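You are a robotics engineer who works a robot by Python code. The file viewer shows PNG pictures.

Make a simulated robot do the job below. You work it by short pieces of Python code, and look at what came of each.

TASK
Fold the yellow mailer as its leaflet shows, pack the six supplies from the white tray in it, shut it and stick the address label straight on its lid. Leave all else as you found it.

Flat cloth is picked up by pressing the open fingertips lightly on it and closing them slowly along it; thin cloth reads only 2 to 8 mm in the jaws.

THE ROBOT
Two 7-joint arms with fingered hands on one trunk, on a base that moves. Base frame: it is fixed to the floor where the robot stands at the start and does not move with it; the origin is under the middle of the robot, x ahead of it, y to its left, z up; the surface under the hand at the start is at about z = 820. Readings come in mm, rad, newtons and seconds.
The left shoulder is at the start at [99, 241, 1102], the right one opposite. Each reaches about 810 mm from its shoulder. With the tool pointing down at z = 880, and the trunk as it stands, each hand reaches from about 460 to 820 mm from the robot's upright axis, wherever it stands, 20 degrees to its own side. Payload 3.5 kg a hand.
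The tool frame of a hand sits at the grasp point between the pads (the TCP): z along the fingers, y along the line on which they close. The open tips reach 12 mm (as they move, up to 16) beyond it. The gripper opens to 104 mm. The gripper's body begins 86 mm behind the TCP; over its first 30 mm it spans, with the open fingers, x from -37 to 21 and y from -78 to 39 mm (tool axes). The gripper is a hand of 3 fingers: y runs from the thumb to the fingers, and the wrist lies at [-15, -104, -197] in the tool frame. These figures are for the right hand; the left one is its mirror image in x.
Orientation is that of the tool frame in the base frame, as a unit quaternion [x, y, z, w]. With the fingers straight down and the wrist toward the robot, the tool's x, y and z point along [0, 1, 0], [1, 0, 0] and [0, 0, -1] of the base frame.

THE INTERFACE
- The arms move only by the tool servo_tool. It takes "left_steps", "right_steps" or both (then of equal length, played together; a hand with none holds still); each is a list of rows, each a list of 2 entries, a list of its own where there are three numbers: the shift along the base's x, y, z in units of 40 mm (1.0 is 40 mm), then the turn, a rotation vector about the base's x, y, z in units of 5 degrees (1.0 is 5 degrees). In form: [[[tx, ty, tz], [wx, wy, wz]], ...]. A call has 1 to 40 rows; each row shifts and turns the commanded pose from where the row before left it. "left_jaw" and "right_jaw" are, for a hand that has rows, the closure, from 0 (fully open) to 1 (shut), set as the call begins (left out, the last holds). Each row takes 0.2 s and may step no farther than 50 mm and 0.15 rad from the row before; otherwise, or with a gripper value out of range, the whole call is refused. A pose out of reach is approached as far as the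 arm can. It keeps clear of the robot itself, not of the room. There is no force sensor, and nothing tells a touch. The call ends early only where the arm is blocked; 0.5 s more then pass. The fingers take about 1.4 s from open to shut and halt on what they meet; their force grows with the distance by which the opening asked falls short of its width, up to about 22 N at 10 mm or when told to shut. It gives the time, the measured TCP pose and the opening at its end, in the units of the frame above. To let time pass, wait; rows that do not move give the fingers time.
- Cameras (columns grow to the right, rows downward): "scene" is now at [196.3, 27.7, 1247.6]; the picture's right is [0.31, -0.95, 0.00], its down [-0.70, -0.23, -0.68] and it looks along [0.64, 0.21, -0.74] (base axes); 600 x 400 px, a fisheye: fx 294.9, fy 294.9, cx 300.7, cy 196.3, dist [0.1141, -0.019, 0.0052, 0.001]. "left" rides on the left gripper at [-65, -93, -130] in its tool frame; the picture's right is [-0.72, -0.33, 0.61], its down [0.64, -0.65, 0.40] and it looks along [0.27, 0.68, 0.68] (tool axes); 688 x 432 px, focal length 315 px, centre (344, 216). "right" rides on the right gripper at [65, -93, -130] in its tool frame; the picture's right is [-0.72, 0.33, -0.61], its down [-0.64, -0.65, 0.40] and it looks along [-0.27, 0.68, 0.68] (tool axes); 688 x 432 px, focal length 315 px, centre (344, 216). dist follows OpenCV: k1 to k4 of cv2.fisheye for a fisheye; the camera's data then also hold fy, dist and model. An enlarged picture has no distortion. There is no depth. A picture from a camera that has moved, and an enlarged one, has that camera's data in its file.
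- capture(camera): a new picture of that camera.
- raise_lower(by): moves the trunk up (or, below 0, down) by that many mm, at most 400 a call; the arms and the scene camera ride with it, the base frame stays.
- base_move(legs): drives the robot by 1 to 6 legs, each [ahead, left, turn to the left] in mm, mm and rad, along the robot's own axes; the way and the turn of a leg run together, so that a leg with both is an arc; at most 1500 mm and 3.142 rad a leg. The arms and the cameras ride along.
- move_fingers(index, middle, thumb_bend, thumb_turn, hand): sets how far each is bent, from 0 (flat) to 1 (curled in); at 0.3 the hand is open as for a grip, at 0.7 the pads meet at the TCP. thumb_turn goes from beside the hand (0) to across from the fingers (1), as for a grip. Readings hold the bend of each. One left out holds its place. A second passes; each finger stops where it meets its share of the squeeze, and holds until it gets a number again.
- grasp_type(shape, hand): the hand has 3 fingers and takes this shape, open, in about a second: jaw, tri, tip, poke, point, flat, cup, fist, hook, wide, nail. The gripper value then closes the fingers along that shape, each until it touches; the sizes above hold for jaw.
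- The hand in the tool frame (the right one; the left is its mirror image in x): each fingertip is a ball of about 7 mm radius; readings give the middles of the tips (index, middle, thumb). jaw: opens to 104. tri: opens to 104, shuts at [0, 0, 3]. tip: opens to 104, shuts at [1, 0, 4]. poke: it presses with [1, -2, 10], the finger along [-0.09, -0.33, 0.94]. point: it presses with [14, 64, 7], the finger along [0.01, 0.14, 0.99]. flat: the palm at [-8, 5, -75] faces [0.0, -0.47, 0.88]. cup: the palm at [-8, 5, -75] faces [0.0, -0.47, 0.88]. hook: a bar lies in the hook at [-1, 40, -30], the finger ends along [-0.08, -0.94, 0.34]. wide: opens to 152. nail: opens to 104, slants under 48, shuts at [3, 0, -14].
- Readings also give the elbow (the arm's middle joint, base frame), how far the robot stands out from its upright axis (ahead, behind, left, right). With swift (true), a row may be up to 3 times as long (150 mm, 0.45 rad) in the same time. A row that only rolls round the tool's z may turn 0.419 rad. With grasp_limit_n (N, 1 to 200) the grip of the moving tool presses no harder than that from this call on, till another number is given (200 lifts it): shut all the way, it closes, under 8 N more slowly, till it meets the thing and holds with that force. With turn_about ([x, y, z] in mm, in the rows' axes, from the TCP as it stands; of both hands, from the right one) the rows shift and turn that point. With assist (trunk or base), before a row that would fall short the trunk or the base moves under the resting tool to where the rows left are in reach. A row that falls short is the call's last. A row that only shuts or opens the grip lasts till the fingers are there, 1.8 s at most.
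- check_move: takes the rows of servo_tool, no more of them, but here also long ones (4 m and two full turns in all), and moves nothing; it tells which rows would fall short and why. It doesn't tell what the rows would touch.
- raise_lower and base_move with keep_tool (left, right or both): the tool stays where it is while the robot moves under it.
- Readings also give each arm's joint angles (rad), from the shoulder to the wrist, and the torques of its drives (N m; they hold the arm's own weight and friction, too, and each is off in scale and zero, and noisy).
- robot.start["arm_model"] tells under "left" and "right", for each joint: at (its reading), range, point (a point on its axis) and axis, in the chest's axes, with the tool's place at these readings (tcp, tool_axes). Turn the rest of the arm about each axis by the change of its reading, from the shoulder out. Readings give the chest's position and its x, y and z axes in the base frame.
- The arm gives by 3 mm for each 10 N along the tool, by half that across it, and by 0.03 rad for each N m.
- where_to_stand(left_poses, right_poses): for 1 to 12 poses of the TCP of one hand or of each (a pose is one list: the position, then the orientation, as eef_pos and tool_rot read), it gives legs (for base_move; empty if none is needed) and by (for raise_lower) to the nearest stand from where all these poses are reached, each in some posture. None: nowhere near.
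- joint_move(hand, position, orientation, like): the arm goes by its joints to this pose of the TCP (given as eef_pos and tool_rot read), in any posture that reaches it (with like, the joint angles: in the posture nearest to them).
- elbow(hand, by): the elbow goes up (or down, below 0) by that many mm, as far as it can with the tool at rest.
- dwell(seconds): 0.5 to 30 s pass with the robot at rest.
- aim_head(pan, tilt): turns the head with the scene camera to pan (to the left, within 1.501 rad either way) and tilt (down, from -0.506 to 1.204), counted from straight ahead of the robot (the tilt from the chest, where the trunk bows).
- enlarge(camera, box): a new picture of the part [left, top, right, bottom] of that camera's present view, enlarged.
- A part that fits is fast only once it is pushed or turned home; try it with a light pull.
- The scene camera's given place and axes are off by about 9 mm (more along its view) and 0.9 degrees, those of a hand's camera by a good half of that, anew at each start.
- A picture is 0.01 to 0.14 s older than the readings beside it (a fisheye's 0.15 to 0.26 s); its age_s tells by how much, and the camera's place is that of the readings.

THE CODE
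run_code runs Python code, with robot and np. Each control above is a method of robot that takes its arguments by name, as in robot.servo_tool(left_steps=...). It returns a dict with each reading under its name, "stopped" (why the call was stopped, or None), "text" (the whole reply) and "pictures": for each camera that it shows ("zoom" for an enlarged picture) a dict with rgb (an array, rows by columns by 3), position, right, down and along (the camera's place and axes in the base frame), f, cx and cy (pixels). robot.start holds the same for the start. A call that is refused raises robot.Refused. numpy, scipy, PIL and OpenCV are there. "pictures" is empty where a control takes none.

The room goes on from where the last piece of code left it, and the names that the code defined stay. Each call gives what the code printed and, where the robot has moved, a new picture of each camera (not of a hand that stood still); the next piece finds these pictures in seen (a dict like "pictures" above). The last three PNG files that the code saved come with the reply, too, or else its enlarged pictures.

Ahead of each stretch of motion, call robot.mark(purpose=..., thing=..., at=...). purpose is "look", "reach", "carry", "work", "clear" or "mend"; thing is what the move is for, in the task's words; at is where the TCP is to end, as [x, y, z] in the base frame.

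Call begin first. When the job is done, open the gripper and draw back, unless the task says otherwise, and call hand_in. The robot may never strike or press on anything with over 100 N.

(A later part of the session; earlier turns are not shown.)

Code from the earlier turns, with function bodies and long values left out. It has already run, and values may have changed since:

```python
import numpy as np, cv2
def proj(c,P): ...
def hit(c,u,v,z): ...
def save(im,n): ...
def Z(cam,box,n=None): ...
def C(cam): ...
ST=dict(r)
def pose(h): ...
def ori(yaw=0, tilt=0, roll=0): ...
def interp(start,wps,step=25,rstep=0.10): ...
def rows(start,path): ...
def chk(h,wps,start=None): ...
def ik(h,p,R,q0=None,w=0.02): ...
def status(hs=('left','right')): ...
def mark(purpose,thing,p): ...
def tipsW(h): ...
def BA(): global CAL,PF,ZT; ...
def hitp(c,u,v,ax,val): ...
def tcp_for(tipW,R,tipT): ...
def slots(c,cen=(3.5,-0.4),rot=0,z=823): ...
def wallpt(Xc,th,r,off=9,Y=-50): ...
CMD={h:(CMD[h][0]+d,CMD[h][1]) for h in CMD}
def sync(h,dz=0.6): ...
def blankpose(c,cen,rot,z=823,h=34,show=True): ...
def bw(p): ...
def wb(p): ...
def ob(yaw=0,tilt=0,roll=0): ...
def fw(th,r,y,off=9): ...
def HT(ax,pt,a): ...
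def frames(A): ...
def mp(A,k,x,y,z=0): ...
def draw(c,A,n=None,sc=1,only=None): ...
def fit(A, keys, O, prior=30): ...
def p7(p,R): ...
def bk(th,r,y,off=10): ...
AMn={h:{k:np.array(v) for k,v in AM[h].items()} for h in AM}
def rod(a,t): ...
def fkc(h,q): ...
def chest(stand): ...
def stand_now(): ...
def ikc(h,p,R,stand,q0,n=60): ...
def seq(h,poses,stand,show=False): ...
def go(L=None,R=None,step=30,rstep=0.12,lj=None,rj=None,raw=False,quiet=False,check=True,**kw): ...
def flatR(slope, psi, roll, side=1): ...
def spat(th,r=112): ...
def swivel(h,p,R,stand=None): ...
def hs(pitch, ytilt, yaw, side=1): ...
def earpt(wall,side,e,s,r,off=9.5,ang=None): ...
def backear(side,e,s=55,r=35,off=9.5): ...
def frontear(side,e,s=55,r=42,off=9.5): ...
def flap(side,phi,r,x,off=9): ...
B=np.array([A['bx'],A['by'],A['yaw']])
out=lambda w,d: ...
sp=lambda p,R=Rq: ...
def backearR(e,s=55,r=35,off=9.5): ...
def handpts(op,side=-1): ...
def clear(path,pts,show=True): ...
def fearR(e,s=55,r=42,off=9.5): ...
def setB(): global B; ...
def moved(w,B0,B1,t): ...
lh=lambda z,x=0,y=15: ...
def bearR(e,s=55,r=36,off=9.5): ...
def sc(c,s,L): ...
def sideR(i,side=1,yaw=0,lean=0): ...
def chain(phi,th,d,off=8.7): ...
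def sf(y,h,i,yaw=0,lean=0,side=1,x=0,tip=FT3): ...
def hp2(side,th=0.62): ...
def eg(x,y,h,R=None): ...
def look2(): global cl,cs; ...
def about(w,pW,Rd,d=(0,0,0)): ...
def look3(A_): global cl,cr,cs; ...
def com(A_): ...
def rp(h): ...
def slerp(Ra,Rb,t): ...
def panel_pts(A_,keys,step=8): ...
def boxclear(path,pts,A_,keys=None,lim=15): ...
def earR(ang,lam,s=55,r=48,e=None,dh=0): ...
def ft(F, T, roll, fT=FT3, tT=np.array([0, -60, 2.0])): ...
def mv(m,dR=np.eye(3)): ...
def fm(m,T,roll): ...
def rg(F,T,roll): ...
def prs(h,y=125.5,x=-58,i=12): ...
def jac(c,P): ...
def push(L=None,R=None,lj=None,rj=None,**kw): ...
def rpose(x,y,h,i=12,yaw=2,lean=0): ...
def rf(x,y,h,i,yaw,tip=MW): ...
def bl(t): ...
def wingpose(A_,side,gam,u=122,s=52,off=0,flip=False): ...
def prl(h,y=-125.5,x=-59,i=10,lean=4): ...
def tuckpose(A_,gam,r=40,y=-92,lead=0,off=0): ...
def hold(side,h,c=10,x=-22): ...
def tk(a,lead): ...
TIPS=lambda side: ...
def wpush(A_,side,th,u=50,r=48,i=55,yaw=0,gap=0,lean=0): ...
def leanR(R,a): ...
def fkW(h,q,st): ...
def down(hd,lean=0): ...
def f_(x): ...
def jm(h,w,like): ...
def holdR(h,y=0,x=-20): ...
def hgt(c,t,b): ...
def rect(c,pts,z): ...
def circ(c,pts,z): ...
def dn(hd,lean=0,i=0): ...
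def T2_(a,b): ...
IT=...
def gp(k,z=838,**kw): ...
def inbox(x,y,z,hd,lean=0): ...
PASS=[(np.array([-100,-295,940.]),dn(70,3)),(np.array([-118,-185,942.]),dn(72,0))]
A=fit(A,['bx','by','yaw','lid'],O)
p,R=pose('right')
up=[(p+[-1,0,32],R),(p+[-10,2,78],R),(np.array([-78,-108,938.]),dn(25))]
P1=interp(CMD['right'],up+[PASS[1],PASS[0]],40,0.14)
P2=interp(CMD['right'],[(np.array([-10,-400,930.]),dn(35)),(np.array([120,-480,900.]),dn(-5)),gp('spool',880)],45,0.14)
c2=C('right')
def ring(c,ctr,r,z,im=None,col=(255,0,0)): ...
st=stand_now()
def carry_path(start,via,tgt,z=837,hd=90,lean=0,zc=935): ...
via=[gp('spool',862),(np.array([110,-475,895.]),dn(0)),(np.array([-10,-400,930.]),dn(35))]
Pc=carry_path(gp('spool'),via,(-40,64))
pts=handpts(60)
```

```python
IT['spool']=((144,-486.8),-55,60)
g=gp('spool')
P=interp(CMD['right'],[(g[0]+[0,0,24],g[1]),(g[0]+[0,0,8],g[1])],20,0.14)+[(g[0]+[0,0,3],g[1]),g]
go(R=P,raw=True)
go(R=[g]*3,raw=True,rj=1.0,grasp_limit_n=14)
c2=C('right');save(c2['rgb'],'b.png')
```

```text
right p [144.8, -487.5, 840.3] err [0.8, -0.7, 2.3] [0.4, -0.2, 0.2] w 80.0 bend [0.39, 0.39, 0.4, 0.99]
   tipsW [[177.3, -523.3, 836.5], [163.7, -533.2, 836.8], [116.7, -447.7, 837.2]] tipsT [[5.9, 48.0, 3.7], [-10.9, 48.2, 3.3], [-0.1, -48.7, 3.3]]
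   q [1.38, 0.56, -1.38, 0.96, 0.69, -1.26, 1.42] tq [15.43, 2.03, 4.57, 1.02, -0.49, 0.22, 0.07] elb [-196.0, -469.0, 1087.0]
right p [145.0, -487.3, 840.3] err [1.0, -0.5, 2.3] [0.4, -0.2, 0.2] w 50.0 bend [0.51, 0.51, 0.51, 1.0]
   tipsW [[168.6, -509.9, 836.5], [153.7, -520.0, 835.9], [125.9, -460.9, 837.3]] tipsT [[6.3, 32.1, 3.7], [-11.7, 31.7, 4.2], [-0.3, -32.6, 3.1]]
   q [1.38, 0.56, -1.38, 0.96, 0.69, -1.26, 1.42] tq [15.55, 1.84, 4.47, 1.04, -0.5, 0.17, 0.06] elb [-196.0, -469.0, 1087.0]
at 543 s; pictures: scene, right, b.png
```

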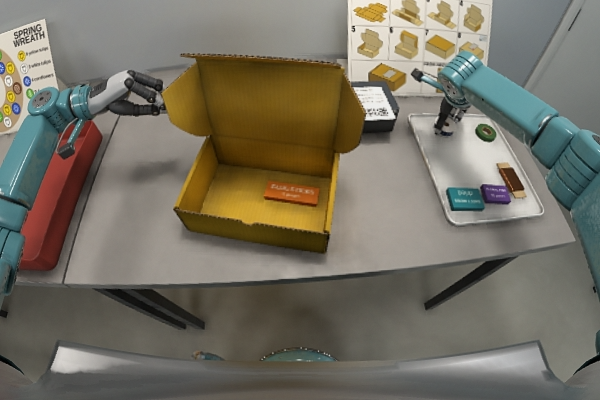

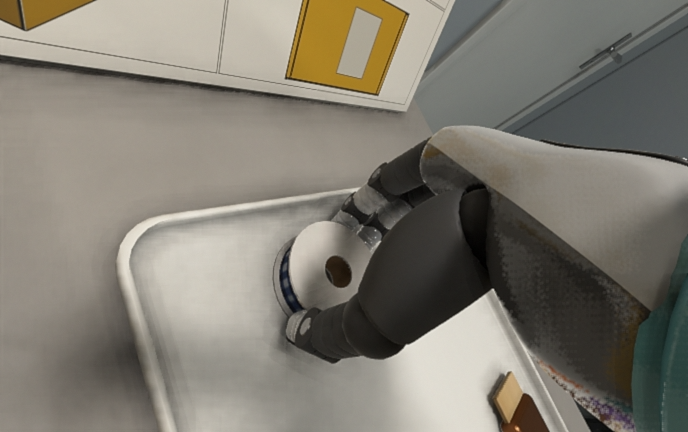

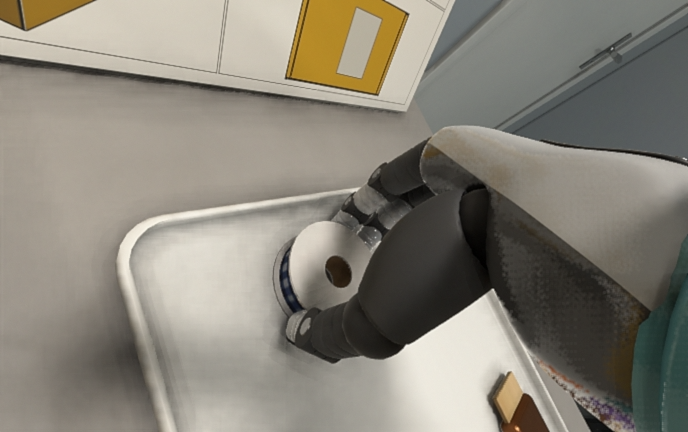

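```python
via=[gp('spool',862),(np.array([110,-475,895.]),dn(-30)),(np.array([-10,-400,930.]),dn(25))]
Pc=carry_path(CMD['right'],via,(-40,52))
pts=handpts(52)
for a in range(0,360,45): pts['s%d'%a]=(np.array([30*np.cos(np.radians(a)),30*np.sin(np.radians(a)),14.5]),1)
boxclear(Pc,pts,A,lim=30);clear(Pc[3:],pts);print(np.round(seq('right',Pc,st),2))
mark('carry','ribbon spool',Pc[-1][0])
go(R=Pc[:2],raw=True,quiet=True)
c2=C('right');save(c2['rgb'],'b.png');print(ST.get('right_opening'))
status(('right',))
```

```text
32 {'f': (12, 's0', 31), 'tuck': (15, 'wrist', 25), 'feL': (28, 'pip', 28), 'sL': (24, 'pip', 27), 'iL': (23, 'pip', 28), 'feR': (22, 's270', 22), 'oR': (19, 's0', 21), 'sR': (17, 's270', 22), 'iR': (17, 's270', 22), 'wR': (29, 'mcpm', 19)}
{'table': (2, 's315', 28), 'tray': (26, 's0', 0), 'items': (5, 's0', 0)}
[0.69 0.71 0.74 0.77 0.8  0.83 0.88 0.79 0.72 0.66 0.61 0.57 0.54 0.51 0.49 0.47 0.45 0.44 0.37 0.32 0.29 0.36 0.44 0.53 0.64 0.65 0.54 0.52 0.51
 0.51 0.51 0.5 ]
None
right p [135.1, -484.3, 871.1] err [-0.4, -0.5, 0.9] [0.2, -0.1, 0.1] w 49.9 bend [0.51, 0.51, 0.51, 1.0]
   tipsW [[161.1, -504.3, 867.4], [147.3, -515.9, 866.8], [113.4, -460.1, 868.0]] tipsT [[6.3, 32.1, 3.7], [-11.7, 31.7, 4.2], [-0.3, -32.6, 3.1]]
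   q [1.44, 0.66, -1.41, 1.15, 0.74, -1.28, 1.37] tq [15.17, 1.34, 5.9, 0.73, -0.4, 0.26, 0.0] elb [-211.0, -498.0, 1102.0]
at 544 s; pictures: scene, right, b.png
```

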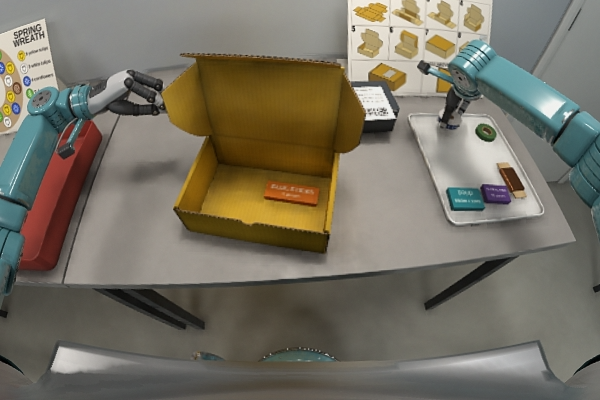

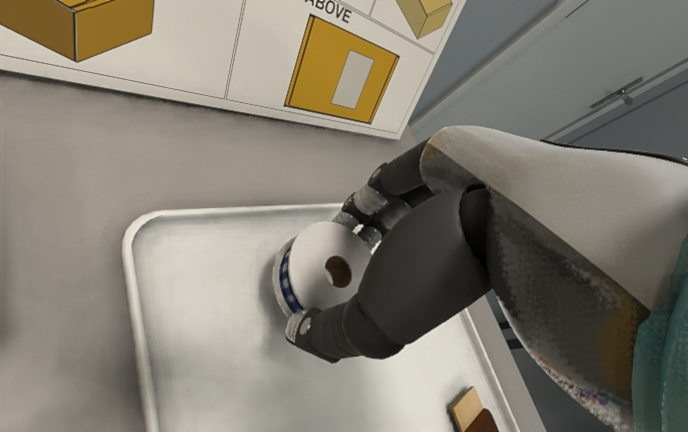

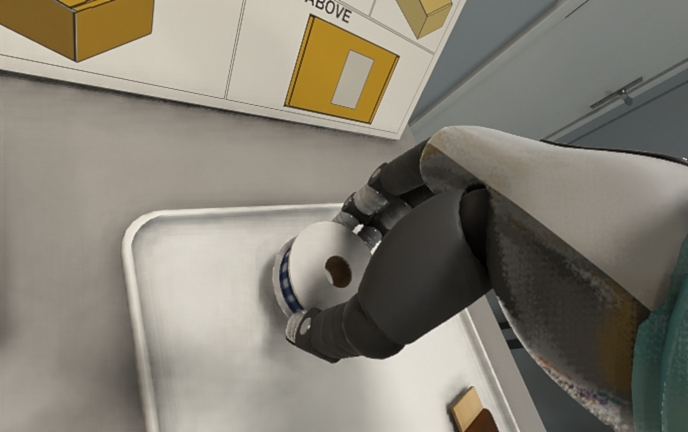

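```python
def carry_path(start,via,tgt,z=837,hd=90,lean=-5,zc=935):
    x,y=tgt
    w=via+[PASS[0],PASS[1]]
    w+=[inbox(x+4,0.5*(y-100),zc+3,hd,lean*0.7),inbox(x,y*0.9,zc-15,hd,lean),inbox(x,y,z+45,hd,lean*0.7),inbox(x,y,z+12,hd,0)]
    return interp(start,w,45,0.145)+interp(w[-1],[inbox(x,y,z,hd,0)],4.5)
Pc=carry_path(CMD['right'],via[1:],(-38,52),z=837)
boxclear(Pc,pts,A,lim=30);print(np.round(seq('right',Pc,st),2))
go(R=Pc,raw=True)
c2=C('right');draw(c2,A,'b.png')
c=Z('scene',[130,30,410,290]);draw(c,A,'a.png',1)
```

```text
30 {'f': (14, 's0', 29), 'tuck': (28, 'wrist', 23), 'feL': (28, 'pip', 26), 'sL': (24, 'pip', 25), 'iL': (23, 'pip', 26), 'feR': (21, 's0', 19), 'oR': (19, 's0', 19), 'sR': (17, 's270', 20), 'iR': (17, 's270', 20), 'wR': (29, 'mcpm', 17)}
[0.74 0.77 0.8  0.84 0.88 0.79 0.72 0.66 0.61 0.57 0.54 0.51 0.49 0.47 0.45 0.44 0.37 0.32 0.29 0.35 0.42 0.51 0.6  0.65 0.54 0.52 0.51 0.51 0.5
 0.5 ]
right p [-60.9, 23.4, 838.1] err [0.5, 0.4, 1.1] [-0.1, 0.3, 0.2] w 49.4 bend [0.51, 0.51, 0.52, 1.0]
   tipsW [[-59.1, 56.1, 834.3], [-42.7, 51.3, 833.8], [-70.2, -7.9, 835.2]] tipsT [[6.3, 32.1, 3.7], [-10.8, 31.6, 4.1], [1.2, -32.6, 3.0]]
   q [1.36, 0.12, -1.57, 1.53, 1.2, -0.87, 0.02] tq [12.89, -2.12, 5.89, 2.02, 0.16, 0.52, 0.12] elb [-161.0, -347.0, 1062.0]
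at 550 s; pictures: scene, right, b.png, a.png
```

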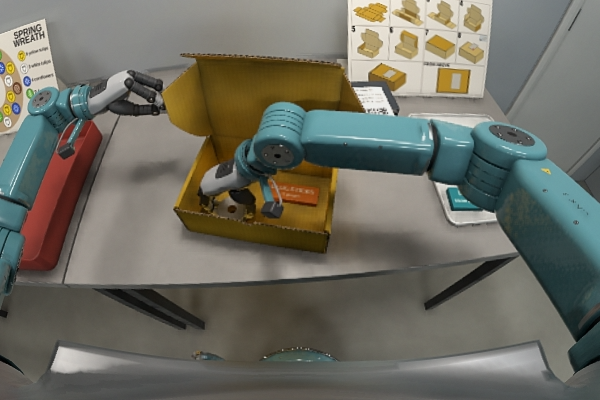

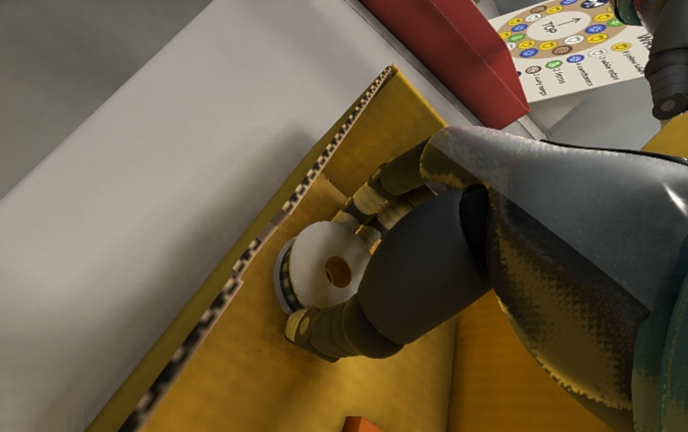

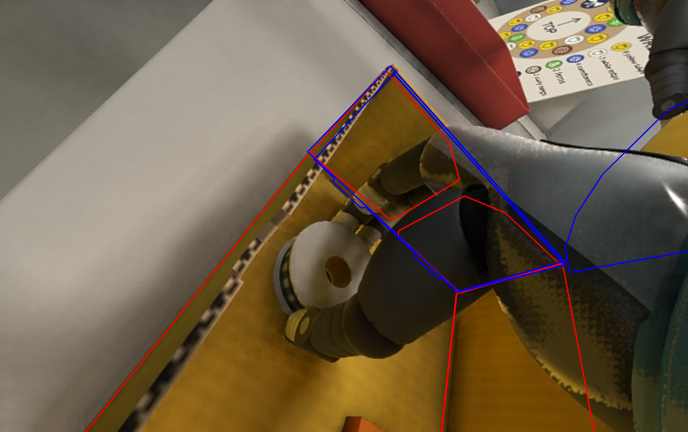

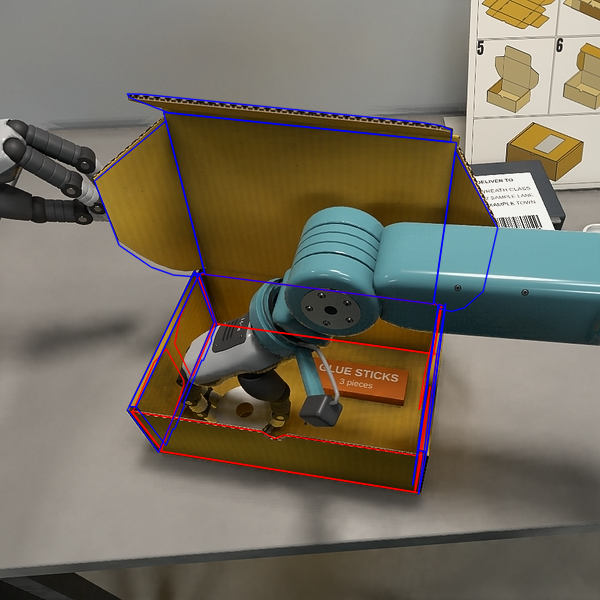

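```python
mark('clear','ribbon spool',CMD['right'][0]+[0,0,85])
go(R=[CMD['right']]*2,raw=True,rj=1-74/152)
c2=C('right');SP=hit(c2,337,271,842);print(wb(SP))
def out_path(start,x,y,z,hd=90,lean=-5,zc=935):
    w=[inbox(x,y,z+14,hd,0),inbox(x,y,z+45,hd,lean*0.7),inbox(x,y*0.9,zc-15,hd,lean),inbox(x+4,0.5*(y-100),zc+3,hd,lean*0.7),PASS[1],PASS[0]]
    return interp(start,w,48,0.145)
P1=out_path(CMD['right'],-38,52,837)
P2=interp(P1[-1],[(np.array([-10,-440,930.]),dn(30)),(np.array([105,-590,900.]),dn(-12)),gp('tape',880)],48,0.145)
boxclear(P1,handpts(74),A,lim=30);clear(P2,handpts(74));print(np.round(seq('right',P1+P2+[gp('tape')],st),2))
mark('reach','floral tape',gp('tape')[0])
go(R=P1+P2,raw=True)
c2=C('right');save(ring(c2,IT['tape'][0],28.5,840),'b.png')
c=Z('scene',[130,30,410,290]);draw(c,A,'a.png',1)
```

```text
right p [-61.1, 23.4, 837.7] err [0.3, 0.4, 0.7] [-0.1, 0.3, 0.2] w 74.0 bend [0.41, 0.42, 0.41, 0.99]
   tipsW [[-55.5, 67.4, 833.9], [-39.4, 63.6, 833.7], [-71.9, -20.4, 835.2]] tipsT [[5.4, 44.0, 3.7], [-11.2, 44.3, 3.8], [-0.4, -45.1, 2.7]]
   q [1.36, 0.12, -1.58, 1.53, 1.2, -0.87, 0.02] tq [12.94, -1.36, 6.39, 2.09, 0.1, 0.59, 0.03] elb [-161.0, -347.0, 1062.0]
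[-35.71  51.8  842.  ]
11 {'f': (28, 'thenar', 0), 'tuck': (28, 'wrist', 3), 'feL': (22, 'pip', 0), 'oL': (24, 'pip', 0), 'sL': (18, 'pip', 1), 'iL': (17, 'pip', 0), 'feR': (28, 'idx', 7), 'oR': (25, 'mid', 7), 'sR': (22, 'th', 5), 'iR': (22, 'th', 5), 'wR': (29, 'mcpm', 8)}
{'tray': (23, 'idx', 11), 'items': (2, 'idx', 11)}
[0.51 0.52 0.54 0.65 0.6  0.48 0.37 0.29 0.32 0.37 0.44 0.47 0.52 0.57 0.62 0.69 0.77 0.87 0.97 1.02 1.02 1.03 0.85 0.75]
right p [124.0, -606.2, 880.3] err [-0.3, 1.2, 0.3] [0.3, 0.2, 0.4] w 73.9 bend [0.41, 0.42, 0.41, 0.99]
   tipsW [[167.9, -612.1, 876.4], [164.0, -628.2, 876.3], [80.2, -595.2, 877.8]] tipsT [[5.4, 44.0, 3.7], [-11.2, 44.3, 3.8], [-0.4, -45.1, 2.7]]
   q [1.45, 0.86, -1.39, 0.86, 1.33, -0.8, 0.22] tq [13.68, 3.14, 5.0, 0.91, 0.03, 0.57, 0.07] elb [-251.0, -542.0, 1119.0]
at 557 s; pictures: scene, right, b.png, a.png
```

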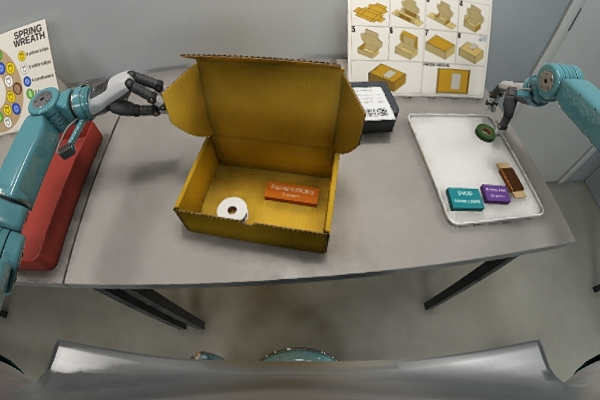

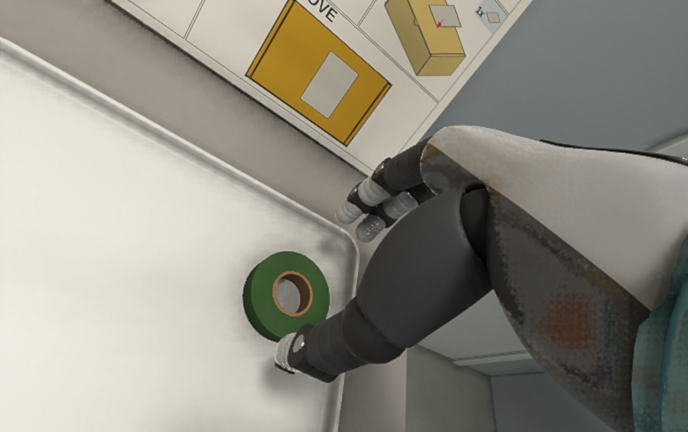

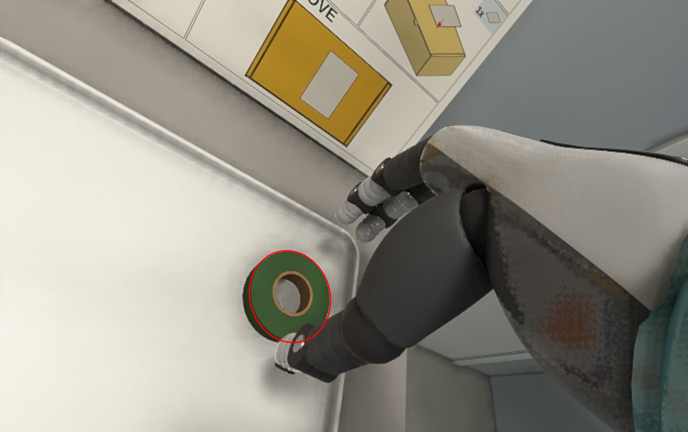

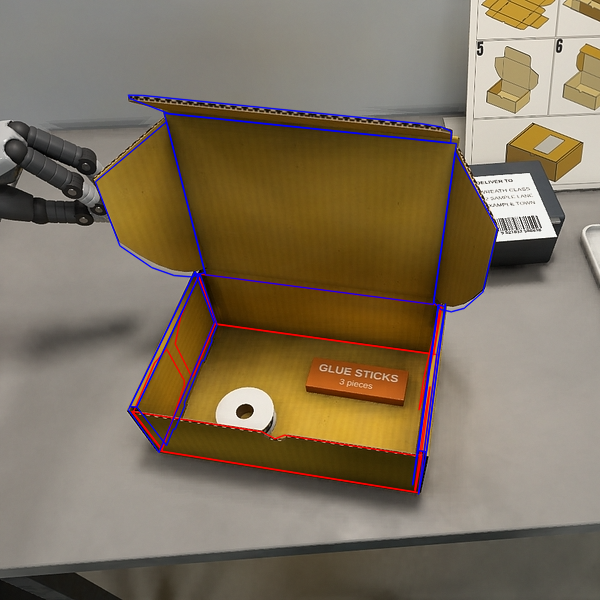

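```python
g=gp('tape',837)
go(R=interp(CMD['right'],[(g[0]+[0,0,9],g[1])],18)+[(g[0]+[0,0,3],g[1]),g],raw=True,quiet=True)
go(R=[g]*3,raw=True,rj=1.0,grasp_limit_n=14)
zg=pose('right')[0][2]
mark('carry','floral tape',inbox(-37,52,856,90)[0])
go(R=[(g[0]+[0,0,8],g[1]),(g[0]+[0,0,28],g[1])],raw=True)
c2=C('right');save(c2['rgb'],'b.png')
```

```text
right p [125.4, -607.9, 837.1] err [1.1, -0.5, 0.1] [0.3, 0.2, 0.4] w 47.9 bend [0.52, 0.53, 0.52, 1.0]
   tipsW [[155.9, -609.5, 832.6], [151.6, -626.0, 832.5], [93.3, -599.5, 834.0]] tipsT [[6.2, 29.9, 4.4], [-10.9, 29.9, 4.4], [0.1, -33.2, 3.2]]
   q [1.37, 0.8, -1.37, 0.75, 1.35, -0.72, 0.16] tq [14.23, 3.42, 4.31, 0.66, 0.04, 0.61, 0.06] elb [-245.0, -527.0, 1100.0]
right p [123.8, -607.0, 866.1] err [-0.5, 0.4, 1.1] [0.3, 0.2, 0.4] w 47.4 bend [0.52, 0.53, 0.52, 1.0]
   tipsW [[154.2, -607.8, 862.2], [149.9, -625.1, 861.5], [91.7, -598.6, 863.0]] tipsT [[6.9, 29.7, 3.8], [-10.9, 29.9, 4.4], [0.1, -33.2, 3.2]]
   q [1.41, 0.84, -1.36, 0.82, 1.32, -0.78, 0.2] tq [14.22, 2.71, 4.88, 0.4, 0.09, 0.52, 0.03] elb [-246.0, -538.0, 1112.0]
at 561 s; pictures: scene, right, b.png
```

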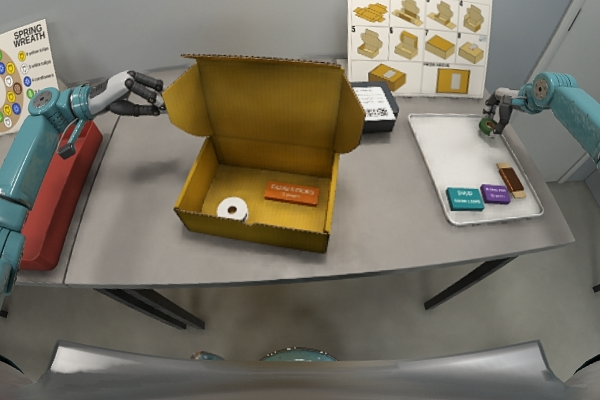

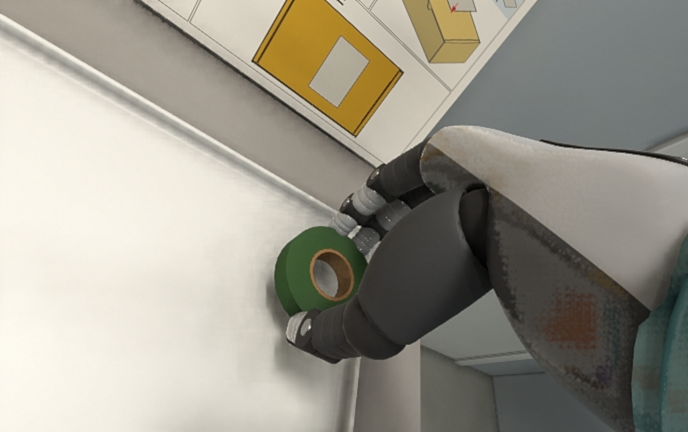

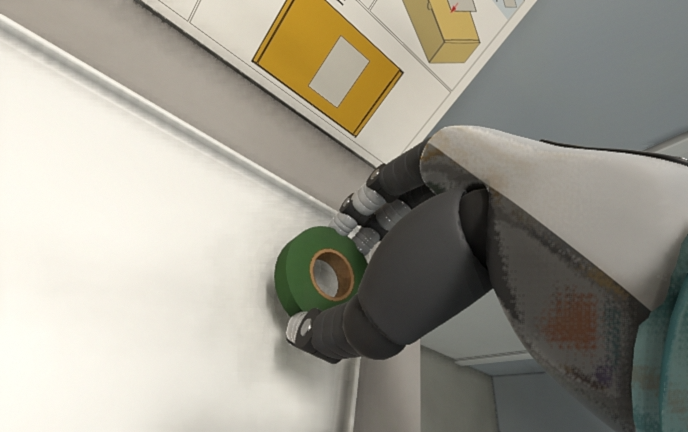

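```python
c=Z('scene',[130,30,410,290]);SP=wb(hit(c,245,411,842));print(SP)
via=[(np.array([100,-580,900.]),dn(-8)),(np.array([-10,-440,930.]),dn(30))]
Pc=carry_path(CMD['right'],via,(-37,52),z=854)
boxclear(Pc,pts,A,lim=20);clear(Pc[2:],pts);print(np.round(seq('right',Pc,st),2))
go(R=Pc,raw=True)
c2=C('right');draw(c2,A,'b.png')
c=Z('scene',[170,140,330,260],'a.png')
```

```text
[-35.27  53.08 842.  ]
26 {'f': (16, 's0', 25), 'oR': (19, 's0', 15), 'sR': (17, 's270', 16), 'iR': (17, 's270', 16)}
{'table': (18, 's0', 23), 'items': (24, 's0', 0)}
[0.99 1.11 1.09 1.03 0.9  0.79 0.69 0.62 0.57 0.52 0.47 0.44 0.37 0.32 0.29 0.35 0.42 0.51 0.61 0.65 0.54 0.52 0.51 0.51 0.51 0.51]
right p [-60.7, 23.3, 854.8] err [-0.2, 0.5, 0.8] [-0.1, 0.2, 0.3] w 46.9 bend [0.53, 0.53, 0.52, 1.0]
   tipsW [[-60.1, 53.8, 850.9], [-43.0, 49.8, 851.1], [-68.9, -8.9, 851.7]] tipsT [[6.9, 29.7, 3.8], [-10.6, 30.0, 3.6], [0.1, -33.2, 3.2]]
   q [1.39, 0.13, -1.56, 1.55, 1.22, -0.9, 0.03] tq [11.98, -1.35, 5.68, 1.59, -0.01, 0.46, 0.01] elb [-156.0, -346.0, 1075.0]
at 566 s; pictures: scene, right, b.png, a.png
```

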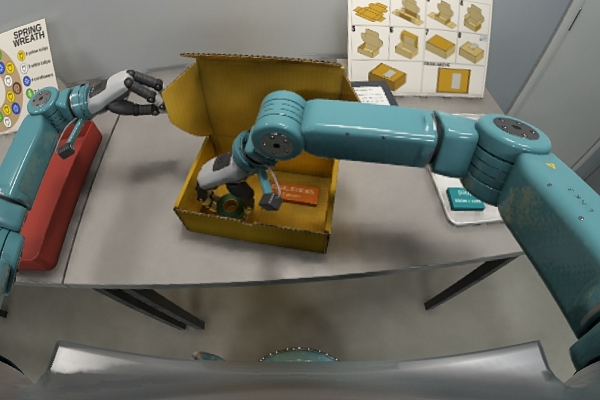

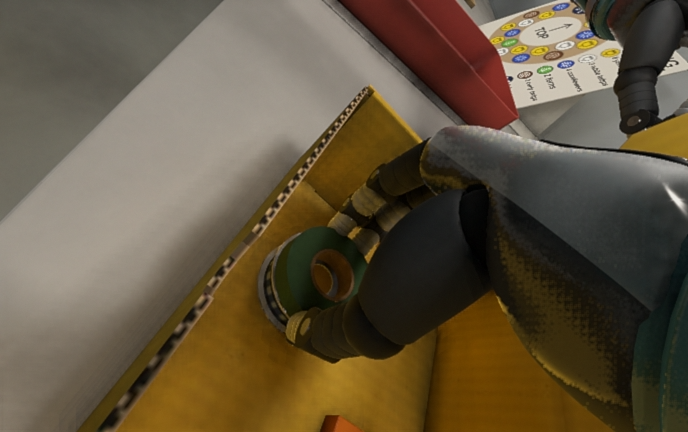

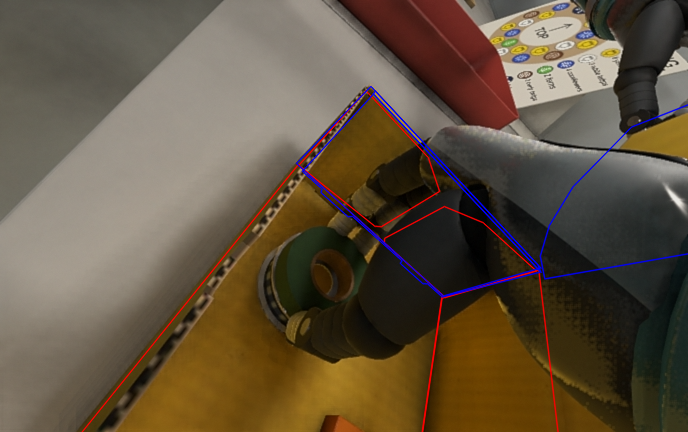

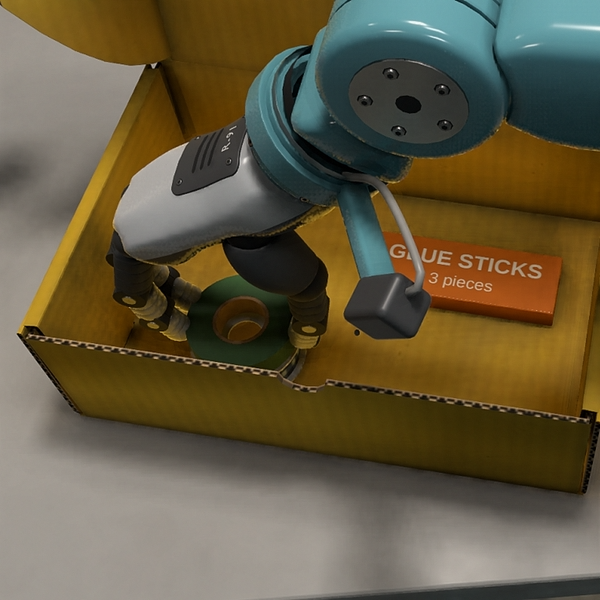

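```python
mark('clear','floral tape',CMD['right'][0]+[0,0,70])
go(R=[CMD['right']]*2,raw=True,rj=1-66/152)
P1=out_path(CMD['right'],-37,52,854)
P2=interp(P1[-1],[(np.array([-80,-420,925.]),dn(30)),(np.array([-66,-520,895.]),dn(-5)),gp('pins',876)],48,0.145)
boxclear(P1,handpts(66),A,lim=20);clear(P2,handpts(66));print(np.round(seq('right',P1+P2+[gp('pins')],st),2))
mark('reach','floral pins',gp('pins')[0])
go(R=P1+P2,raw=True)
def rect(c,ctr,hd,w,l,z,im=None,col=(255,0,0)):
    im=c['rgb'].copy() if im is None else im
    a=np.radians(hd);e=np.array([np.cos(a),np.sin(a)]);n=np.array([-e[1],e[0]])
    P=np.array([[*(np.array(ctr)+e*w/2*s+n*l/2*t),z] for s,t in ((1,1),(1,-1),(-1,-1),(-1,1))])
    cv2.polylines(im,[(proj(c,P)*16).astype(np.int32)],True,col,1,cv2.LINE_AA,4);return im
c2=C('right');im=rect(c2,IT['pins'][0],IT['pins'][1],42,62,838);im=rect(c2,IT['moss'][0],IT['moss'][1],50,74,839,im);im=rect(c2,IT['wire'][0],92,38,102,830,im);save(im,'b.png')
c=Z('scene',[130,30,410,290]);draw(c,A,'a.png',1)
```

```text
right p [-60.6, 23.6, 854.3] err [-0.2, 0.9, 0.3] [-0.2, 0.2, 0.3] w 65.8 bend [0.45, 0.45, 0.45, 0.99]
   tipsW [[-56.7, 63.7, 850.4], [-40.2, 59.2, 849.5], [-70.6, -15.7, 851.7]] tipsT [[6.1, 39.8, 3.7], [-11.0, 39.5, 4.6], [0.1, -40.6, 2.8]]
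   q [1.39, 0.13, -1.56, 1.55, 1.22, -0.9, 0.03] tq [13.11, -1.67, 6.38, 1.79, 0.1, 0.58, 0.05] elb [-159.0, -346.0, 1070.0]
11 {'iL': (19, 'pip', 0)}
{'tray': (19, 'idx', 10), 'items': (-2, 'idx', 10)}
[0.52 0.52 0.54 0.65 0.61 0.48 0.37 0.29 0.32 0.37 0.44 0.41 0.39 0.38 0.38 0.38 0.39 0.4  0.42 0.44 0.47 0.53 0.58]
right p [-62.8, -539.0, 878.5] err [0.8, -0.0, 2.5] [0.4, 0.6, -0.1] w 65.8 bend [0.45, 0.45, 0.45, 0.99]
   tipsW [[-22.6, -539.9, 874.4], [-25.9, -556.7, 873.4], [-102.8, -531.9, 876.2]] tipsT [[6.1, 39.8, 3.7], [-11.0, 39.5, 4.6], [0.1, -40.6, 2.8]]
   q [1.22, 1.5, -1.38, 1.97, 0.95, -0.8, 0.82] tq [7.13, 4.86, 6.52, 0.39, -0.15, 0.38, 0.04] elb [-424.0, -614.0, 1158.0]
at 573 s; pictures: scene, right, b.png, a.png
```

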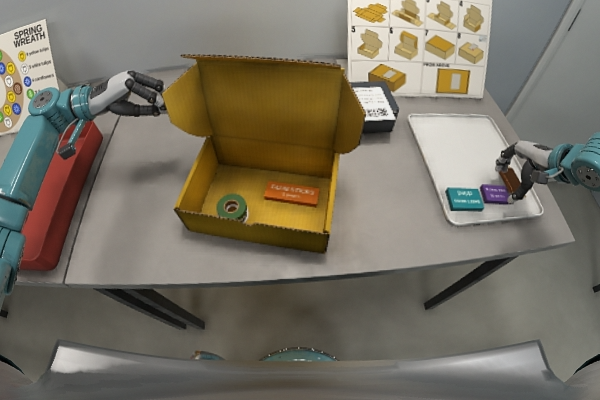

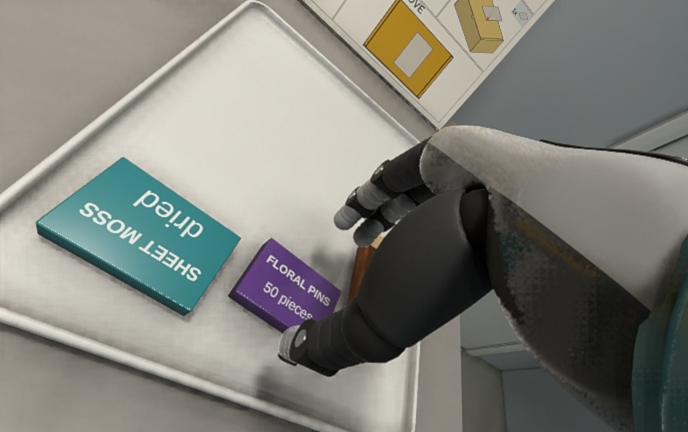

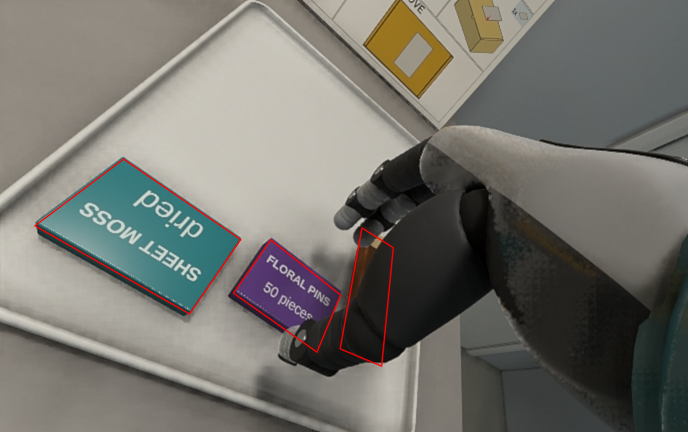

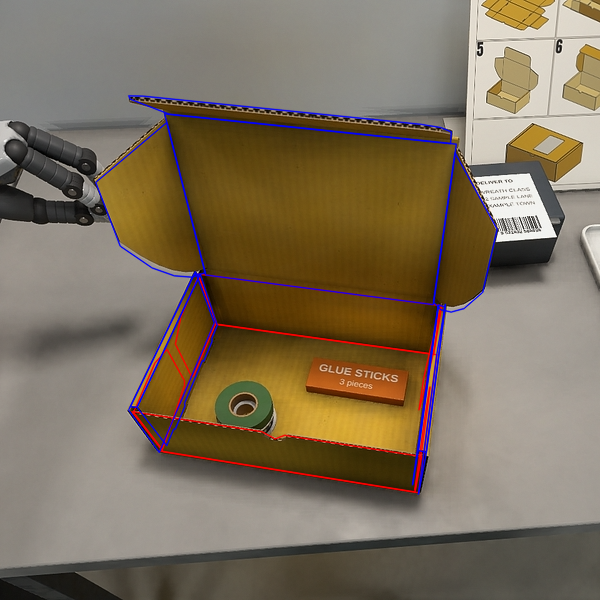

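```python
g=gp('pins',836)
go(R=interp(CMD['right'],[(g[0]+[0,0,9],g[1])],18)+[(g[0]+[0,0,3],g[1]),g],raw=True,quiet=True)
go(R=[g]*3,raw=True,rj=1.0,grasp_limit_n=14)
zg=pose('right')[0][2]
mark('carry','floral pins',inbox(-40,-35,836,90)[0])
go(R=[(g[0]+[0,0,8],g[1]),(g[0]+[0,0,28],g[1])],raw=True)
c2=C('right');save(c2['rgb'],'b.png')
```

```text
right p [-64.4, -540.0, 838.0] err [-0.8, -1.0, 2.0] [0.4, 0.6, 0.0] w 36.7 bend [0.58, 0.58, 0.55, 1.0]
   tipsW [[-40.4, -538.0, 833.5], [-43.8, -554.8, 833.1], [-92.2, -535.2, 834.6]] tipsT [[6.1, 23.3, 4.3], [-11.0, 22.9, 4.6], [0.0, -28.2, 3.7]]
   q [1.14, 1.46, -1.42, 1.92, 0.84, -0.71, 0.9] tq [7.07, 5.87, 6.2, 0.91, -0.19, 0.42, 0.06] elb [-415.0, -612.0, 1145.0]
right p [-64.2, -538.7, 865.9] err [-0.6, 0.3, 1.9] [0.4, 0.6, 0.1] w 35.3 bend [0.58, 0.58, 0.55, 1.0]
   tipsW [[-40.3, -537.4, 861.8], [-43.5, -553.3, 861.0], [-92.0, -533.8, 862.5]] tipsT [[5.3, 23.3, 3.9], [-11.0, 22.9, 4.6], [0.0, -28.2, 3.7]]
   q [1.18, 1.5, -1.37, 1.96, 0.92, -0.77, 0.84] tq [7.23, 6.03, 6.51, 0.55, -0.14, 0.4, 0.04] elb [-420.0, -615.0, 1151.0]
at 577 s; pictures: scene, right, b.png
```

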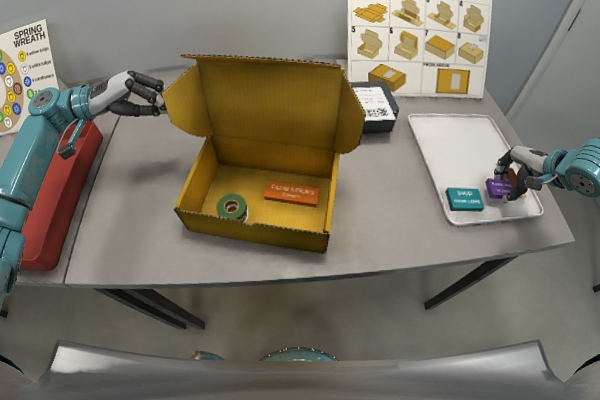

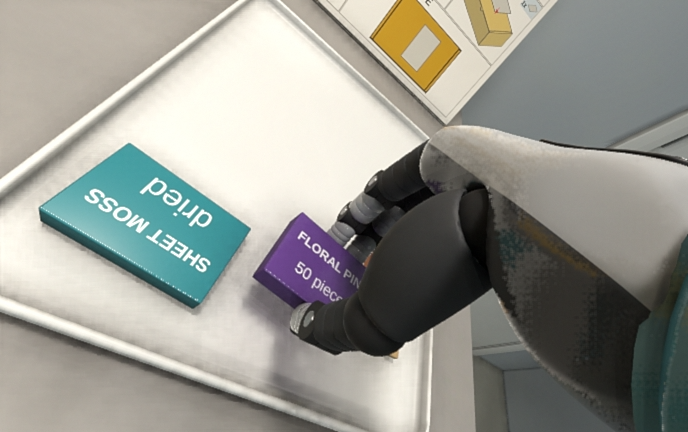

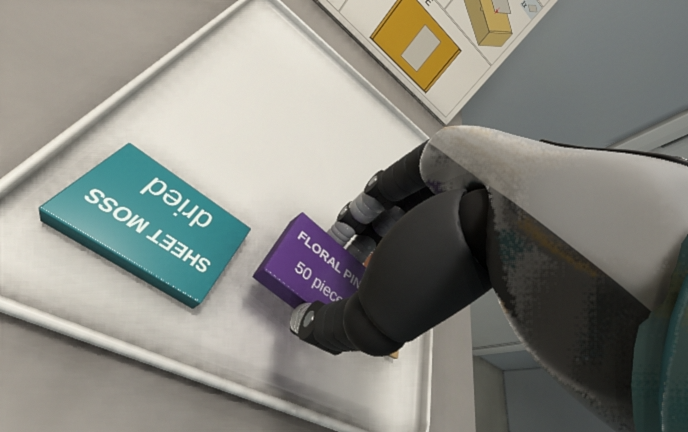

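```python
via=[(np.array([-68,-515,900.]),dn(0)),(np.array([-80,-420,928.]),dn(35))]
def carry_path2(start,via,tgt,z=837,hd=90,lean=-6,zc=935):
    x,y=tgt
    w=via+[PASS[0],PASS[1]]
    w+=[inbox(x-2,y-35,zc+3,hd,lean*0.7),inbox(x,y,zc-15,hd,lean),inbox(x,y,z+45,hd,lean*0.7),inbox(x,y,z+12,hd,0)]
    return interp(start,w,45,0.145)+interp(w[-1],[inbox(x,y,z,hd,0)],4.5)
Pc=carry_path2(CMD['right'],via,(-40,-30),z=834.5)
pts=handpts(37)
for s in (-1,1):
    for t in (-1,1): pts['g%d%d'%(s,t)]=(np.array([s*31,t*21-2,12.]),1)
boxclear(Pc,pts,A,lim=30);clear(Pc[2:],pts);print(np.round(seq('right',Pc,st),2))
seq('right',Pc[-1:],st,True)
print(wb([-162,-346,1060]))
```

```text
24 {'f': (11, 'g11', 23), 'feR': (22, 'g1-1', 16), 'oR': (21, 'g1-1', 16), 'sR': (18, 'g1-1', 16), 'iR': (18, 'g1-1', 16), 'wR': (13, 'wrist', 23)}
{'table': (2, 'g11', 21), 'items': (27, 'g11', 0)}
[0.51 0.47 0.45 0.44 0.43 0.42 0.42 0.41 0.41 0.41 0.42 0.44 0.37 0.32 0.29 0.34 0.39 0.45 0.54 0.6  0.7  0.7  0.71 0.72]
right [1.22, 0.38, -1.45, 1.8, 1.11, -0.95, -0.02] 0.0 0.72 wrist [-95.0, -161.0, 1032.0] elb [-195.0, -422.0, 1037.0] 411
[ -42.96 -330.47 1060.  ]
at 577 s; pictures: none, as the robot has not moved
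```

```python
Pc=[(p,R) for p,R in Pc]
for i in range(-4,0): Pc[i]=(Pc[i][0],dn(90+B[2],-2))
go(R=Pc,raw=True)
c2=C('right');draw(c2,A,'b.png')
c=Z('scene',[130,30,410,290]);draw(c,A,'a.png',1)
```

```text
right p [-84.2, -54.9, 835.9] err [-0.3, 1.0, 1.4] [-0.1, 0.2, 0.2] w 35.8 bend [0.58, 0.58, 0.55, 1.0]
   tipsW [[-85.4, -31.8, 831.7], [-67.0, -35.4, 832.4], [-92.4, -82.8, 831.9]] tipsT [[7.0, 22.1, 3.9], [-11.7, 23.1, 3.8], [1.2, -29.1, 4.0]]
   q [1.27, 0.39, -1.51, 1.82, 1.09, -0.92, 0.02] tq [10.71, -0.16, 5.0, 2.59, 0.22, 0.35, 0.13] elb [-189.0, -423.0, 1051.0]
at 583 s; pictures: scene, right, b.png, a.png
```

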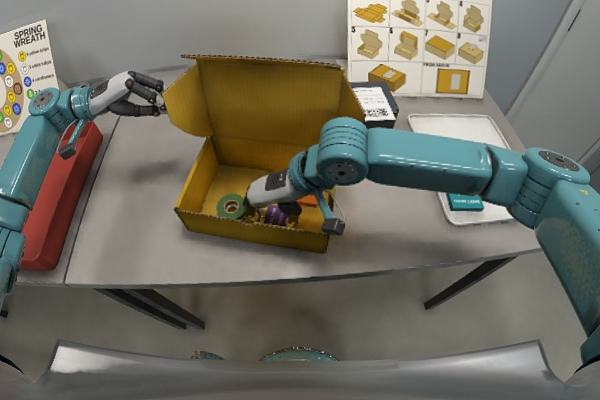

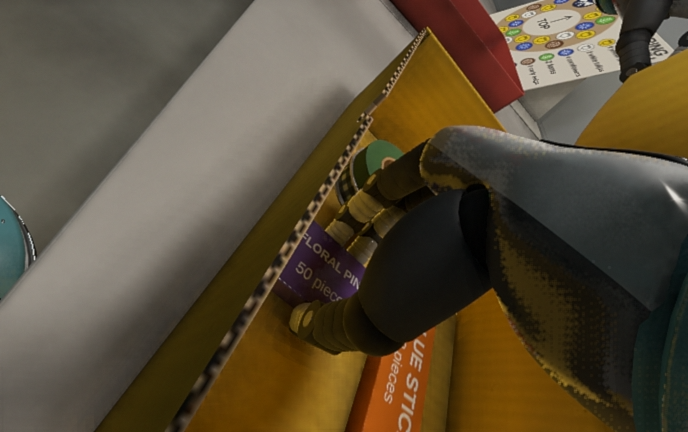

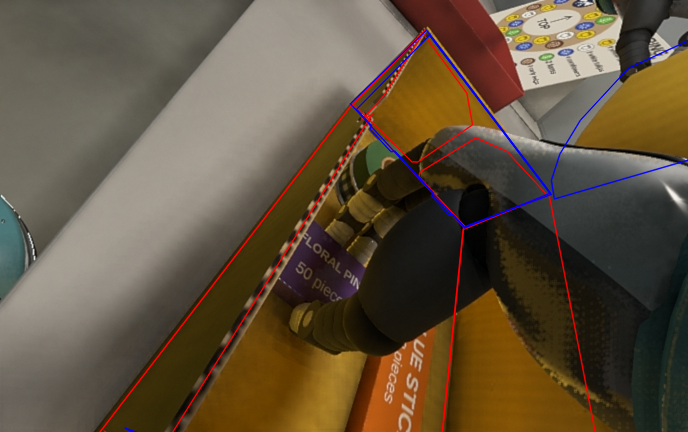

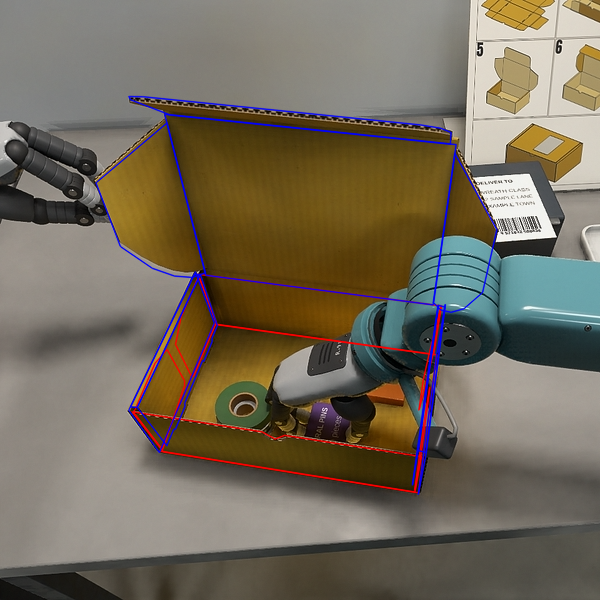

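```python
mark('clear','floral pins',CMD['right'][0]+[0,0,85])
go(R=[CMD['right']]*2,raw=True,rj=1-55/152)
def out_path2(start,x,y,z,hd=90,lean=-6,zc=935):
    w=[inbox(x,y,z+14,hd,-2),inbox(x,y,z+45,hd,lean*0.7),inbox(x,y,zc-15,hd,lean),inbox(x-2,y-35,zc+3,hd,lean*0.7),PASS[1],PASS[0]]
    return interp(start,w,48,0.145)
P1=out_path2(CMD['right'],-40,-30,835)
for hd,ln in ((92,0),(92,-6),(-88,0)):
    g=(np.array([*IT['wire'][0],838]),dn(hd,ln))
    mid=dn(hd) if hd>0 else dn(-5)
    P2=interp(P1[-1],[(np.array([-70,-450,925.]),mid),(g[0]+[-4,15,55],g[1]),(g[0]+[0,0,38],g[1]),g],48,0.145)
    print(hd,np.round(seq('right',P1+P2,st),2)[len(P1):])
    seq('right',P1+P2,st) ; 
print(AMn['right']['range'])
cz=Z('scene',[470,140,550,220],'a.png')
```

```text
right p [-84.3, -55.0, 833.7] err [-0.4, 0.8, -0.8] [-0.1, 0.2, 0.2] w 55.8 bend [0.48, 0.49, 0.49, 1.0]
   tipsW [[-80.6, -18.1, 829.7], [-65.0, -25.0, 830.0], [-93.6, -89.7, 831.3]] tipsT [[5.7, 36.7, 3.7], [-11.1, 33.9, 4.0], [0.6, -35.9, 2.5]]
   q [1.26, 0.39, -1.52, 1.83, 1.09, -0.92, 0.02] tq [11.98, -1.07, 6.03, 2.46, 0.08, 0.56, 0.04] elb [-189.0, -424.0, 1045.0]
92 [ 0.55  0.68  0.62  0.54  0.5   0.45  0.38  0.26 -0.1  -0.17]
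92 [ 0.55  0.68  0.62  0.54  0.51  0.48  0.44  0.37  0.31 -0.04]
-88 [0.4  0.37 0.35 0.33 0.31 0.29 0.28 0.27 0.27 0.28 0.29 0.32 0.35 0.39 0.44 0.5  0.48 0.45 0.42 0.4  0.44 0.48]
[[-1.15  2.97]
 [-0.4   2.57]
 [-2.57  2.57]
 [ 0.03  2.51]
 [-2.86  2.86]
 [-2.01  2.01]
 [-3.    3.  ]]
at 585 s; pictures: scene, right, a.png
```

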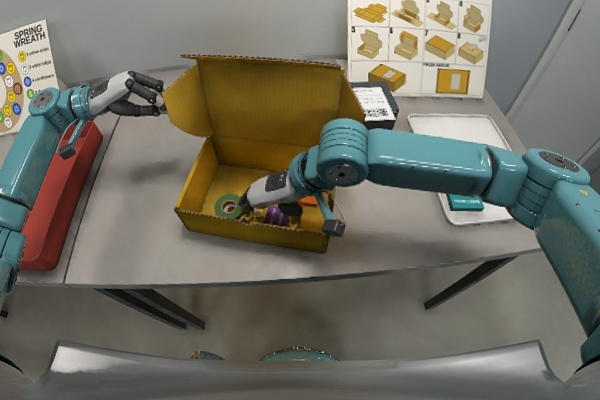

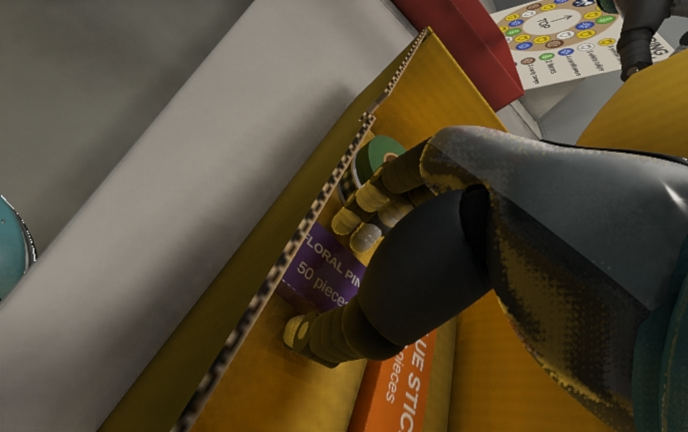

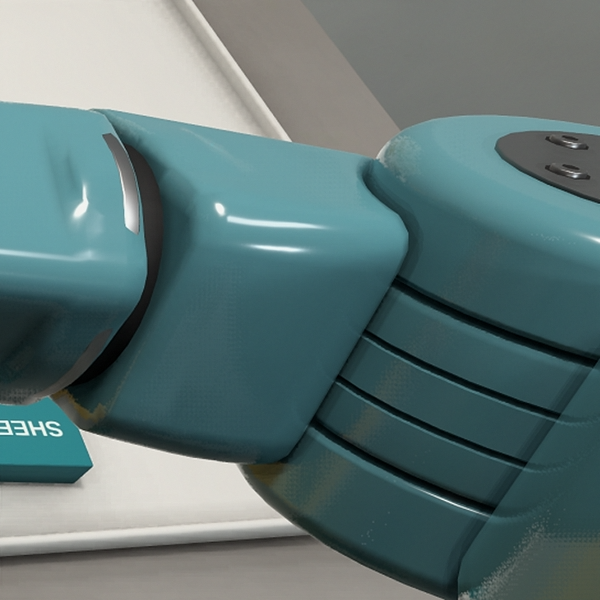

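```python
IT['wire']=(IT['wire'][0],-88,38)
g=gp('wire')
P2=interp(P1[-1],[(np.array([-70,-450,925.]),dn(-5)),(g[0]+[-4,15,55],g[1]),(g[0]+[0,0,38],g[1])],48,0.148)
boxclear(P1,handpts(56),A,lim=20);clear(P2,handpts(56))
mark('reach','wire card',g[0])
go(R=P1+P2,raw=True)
c2=C('right');im=rect(c2,IT['wire'][0],92,38,102,830);im=rect(c2,IT['wire'][0],92,38,64,840,im,(0,255,0));save(im,'b.png')
c=Z('scene',[130,30,410,290]);draw(c,A,'a.png',1)
```

```text
10 {}
{'tray': (19, 'idx', 19), 'items': (-2, 'idx', 19)}
right p [-28.0, -603.5, 877.5] err [-0.5, 1.0, 1.5] [0.6, -0.2, 0.3] w 55.7 bend [0.49, 0.49, 0.49, 1.0]
   tipsW [[-21.7, -638.3, 872.8], [-37.7, -638.4, 873.2], [-28.9, -567.6, 875.4]] tipsT [[4.9, 35.1, 4.3], [-11.1, 34.5, 3.9], [0.6, -35.9, 2.5]]
   q [1.27, 1.09, -1.27, 1.59, 0.77, -1.69, 1.92] tq [10.48, 4.97, 5.77, 1.02, -0.62, -0.08, 0.12] elb [-314.0, -581.0, 1108.0]
at 591 s; pictures: scene, right, b.png, a.png
```

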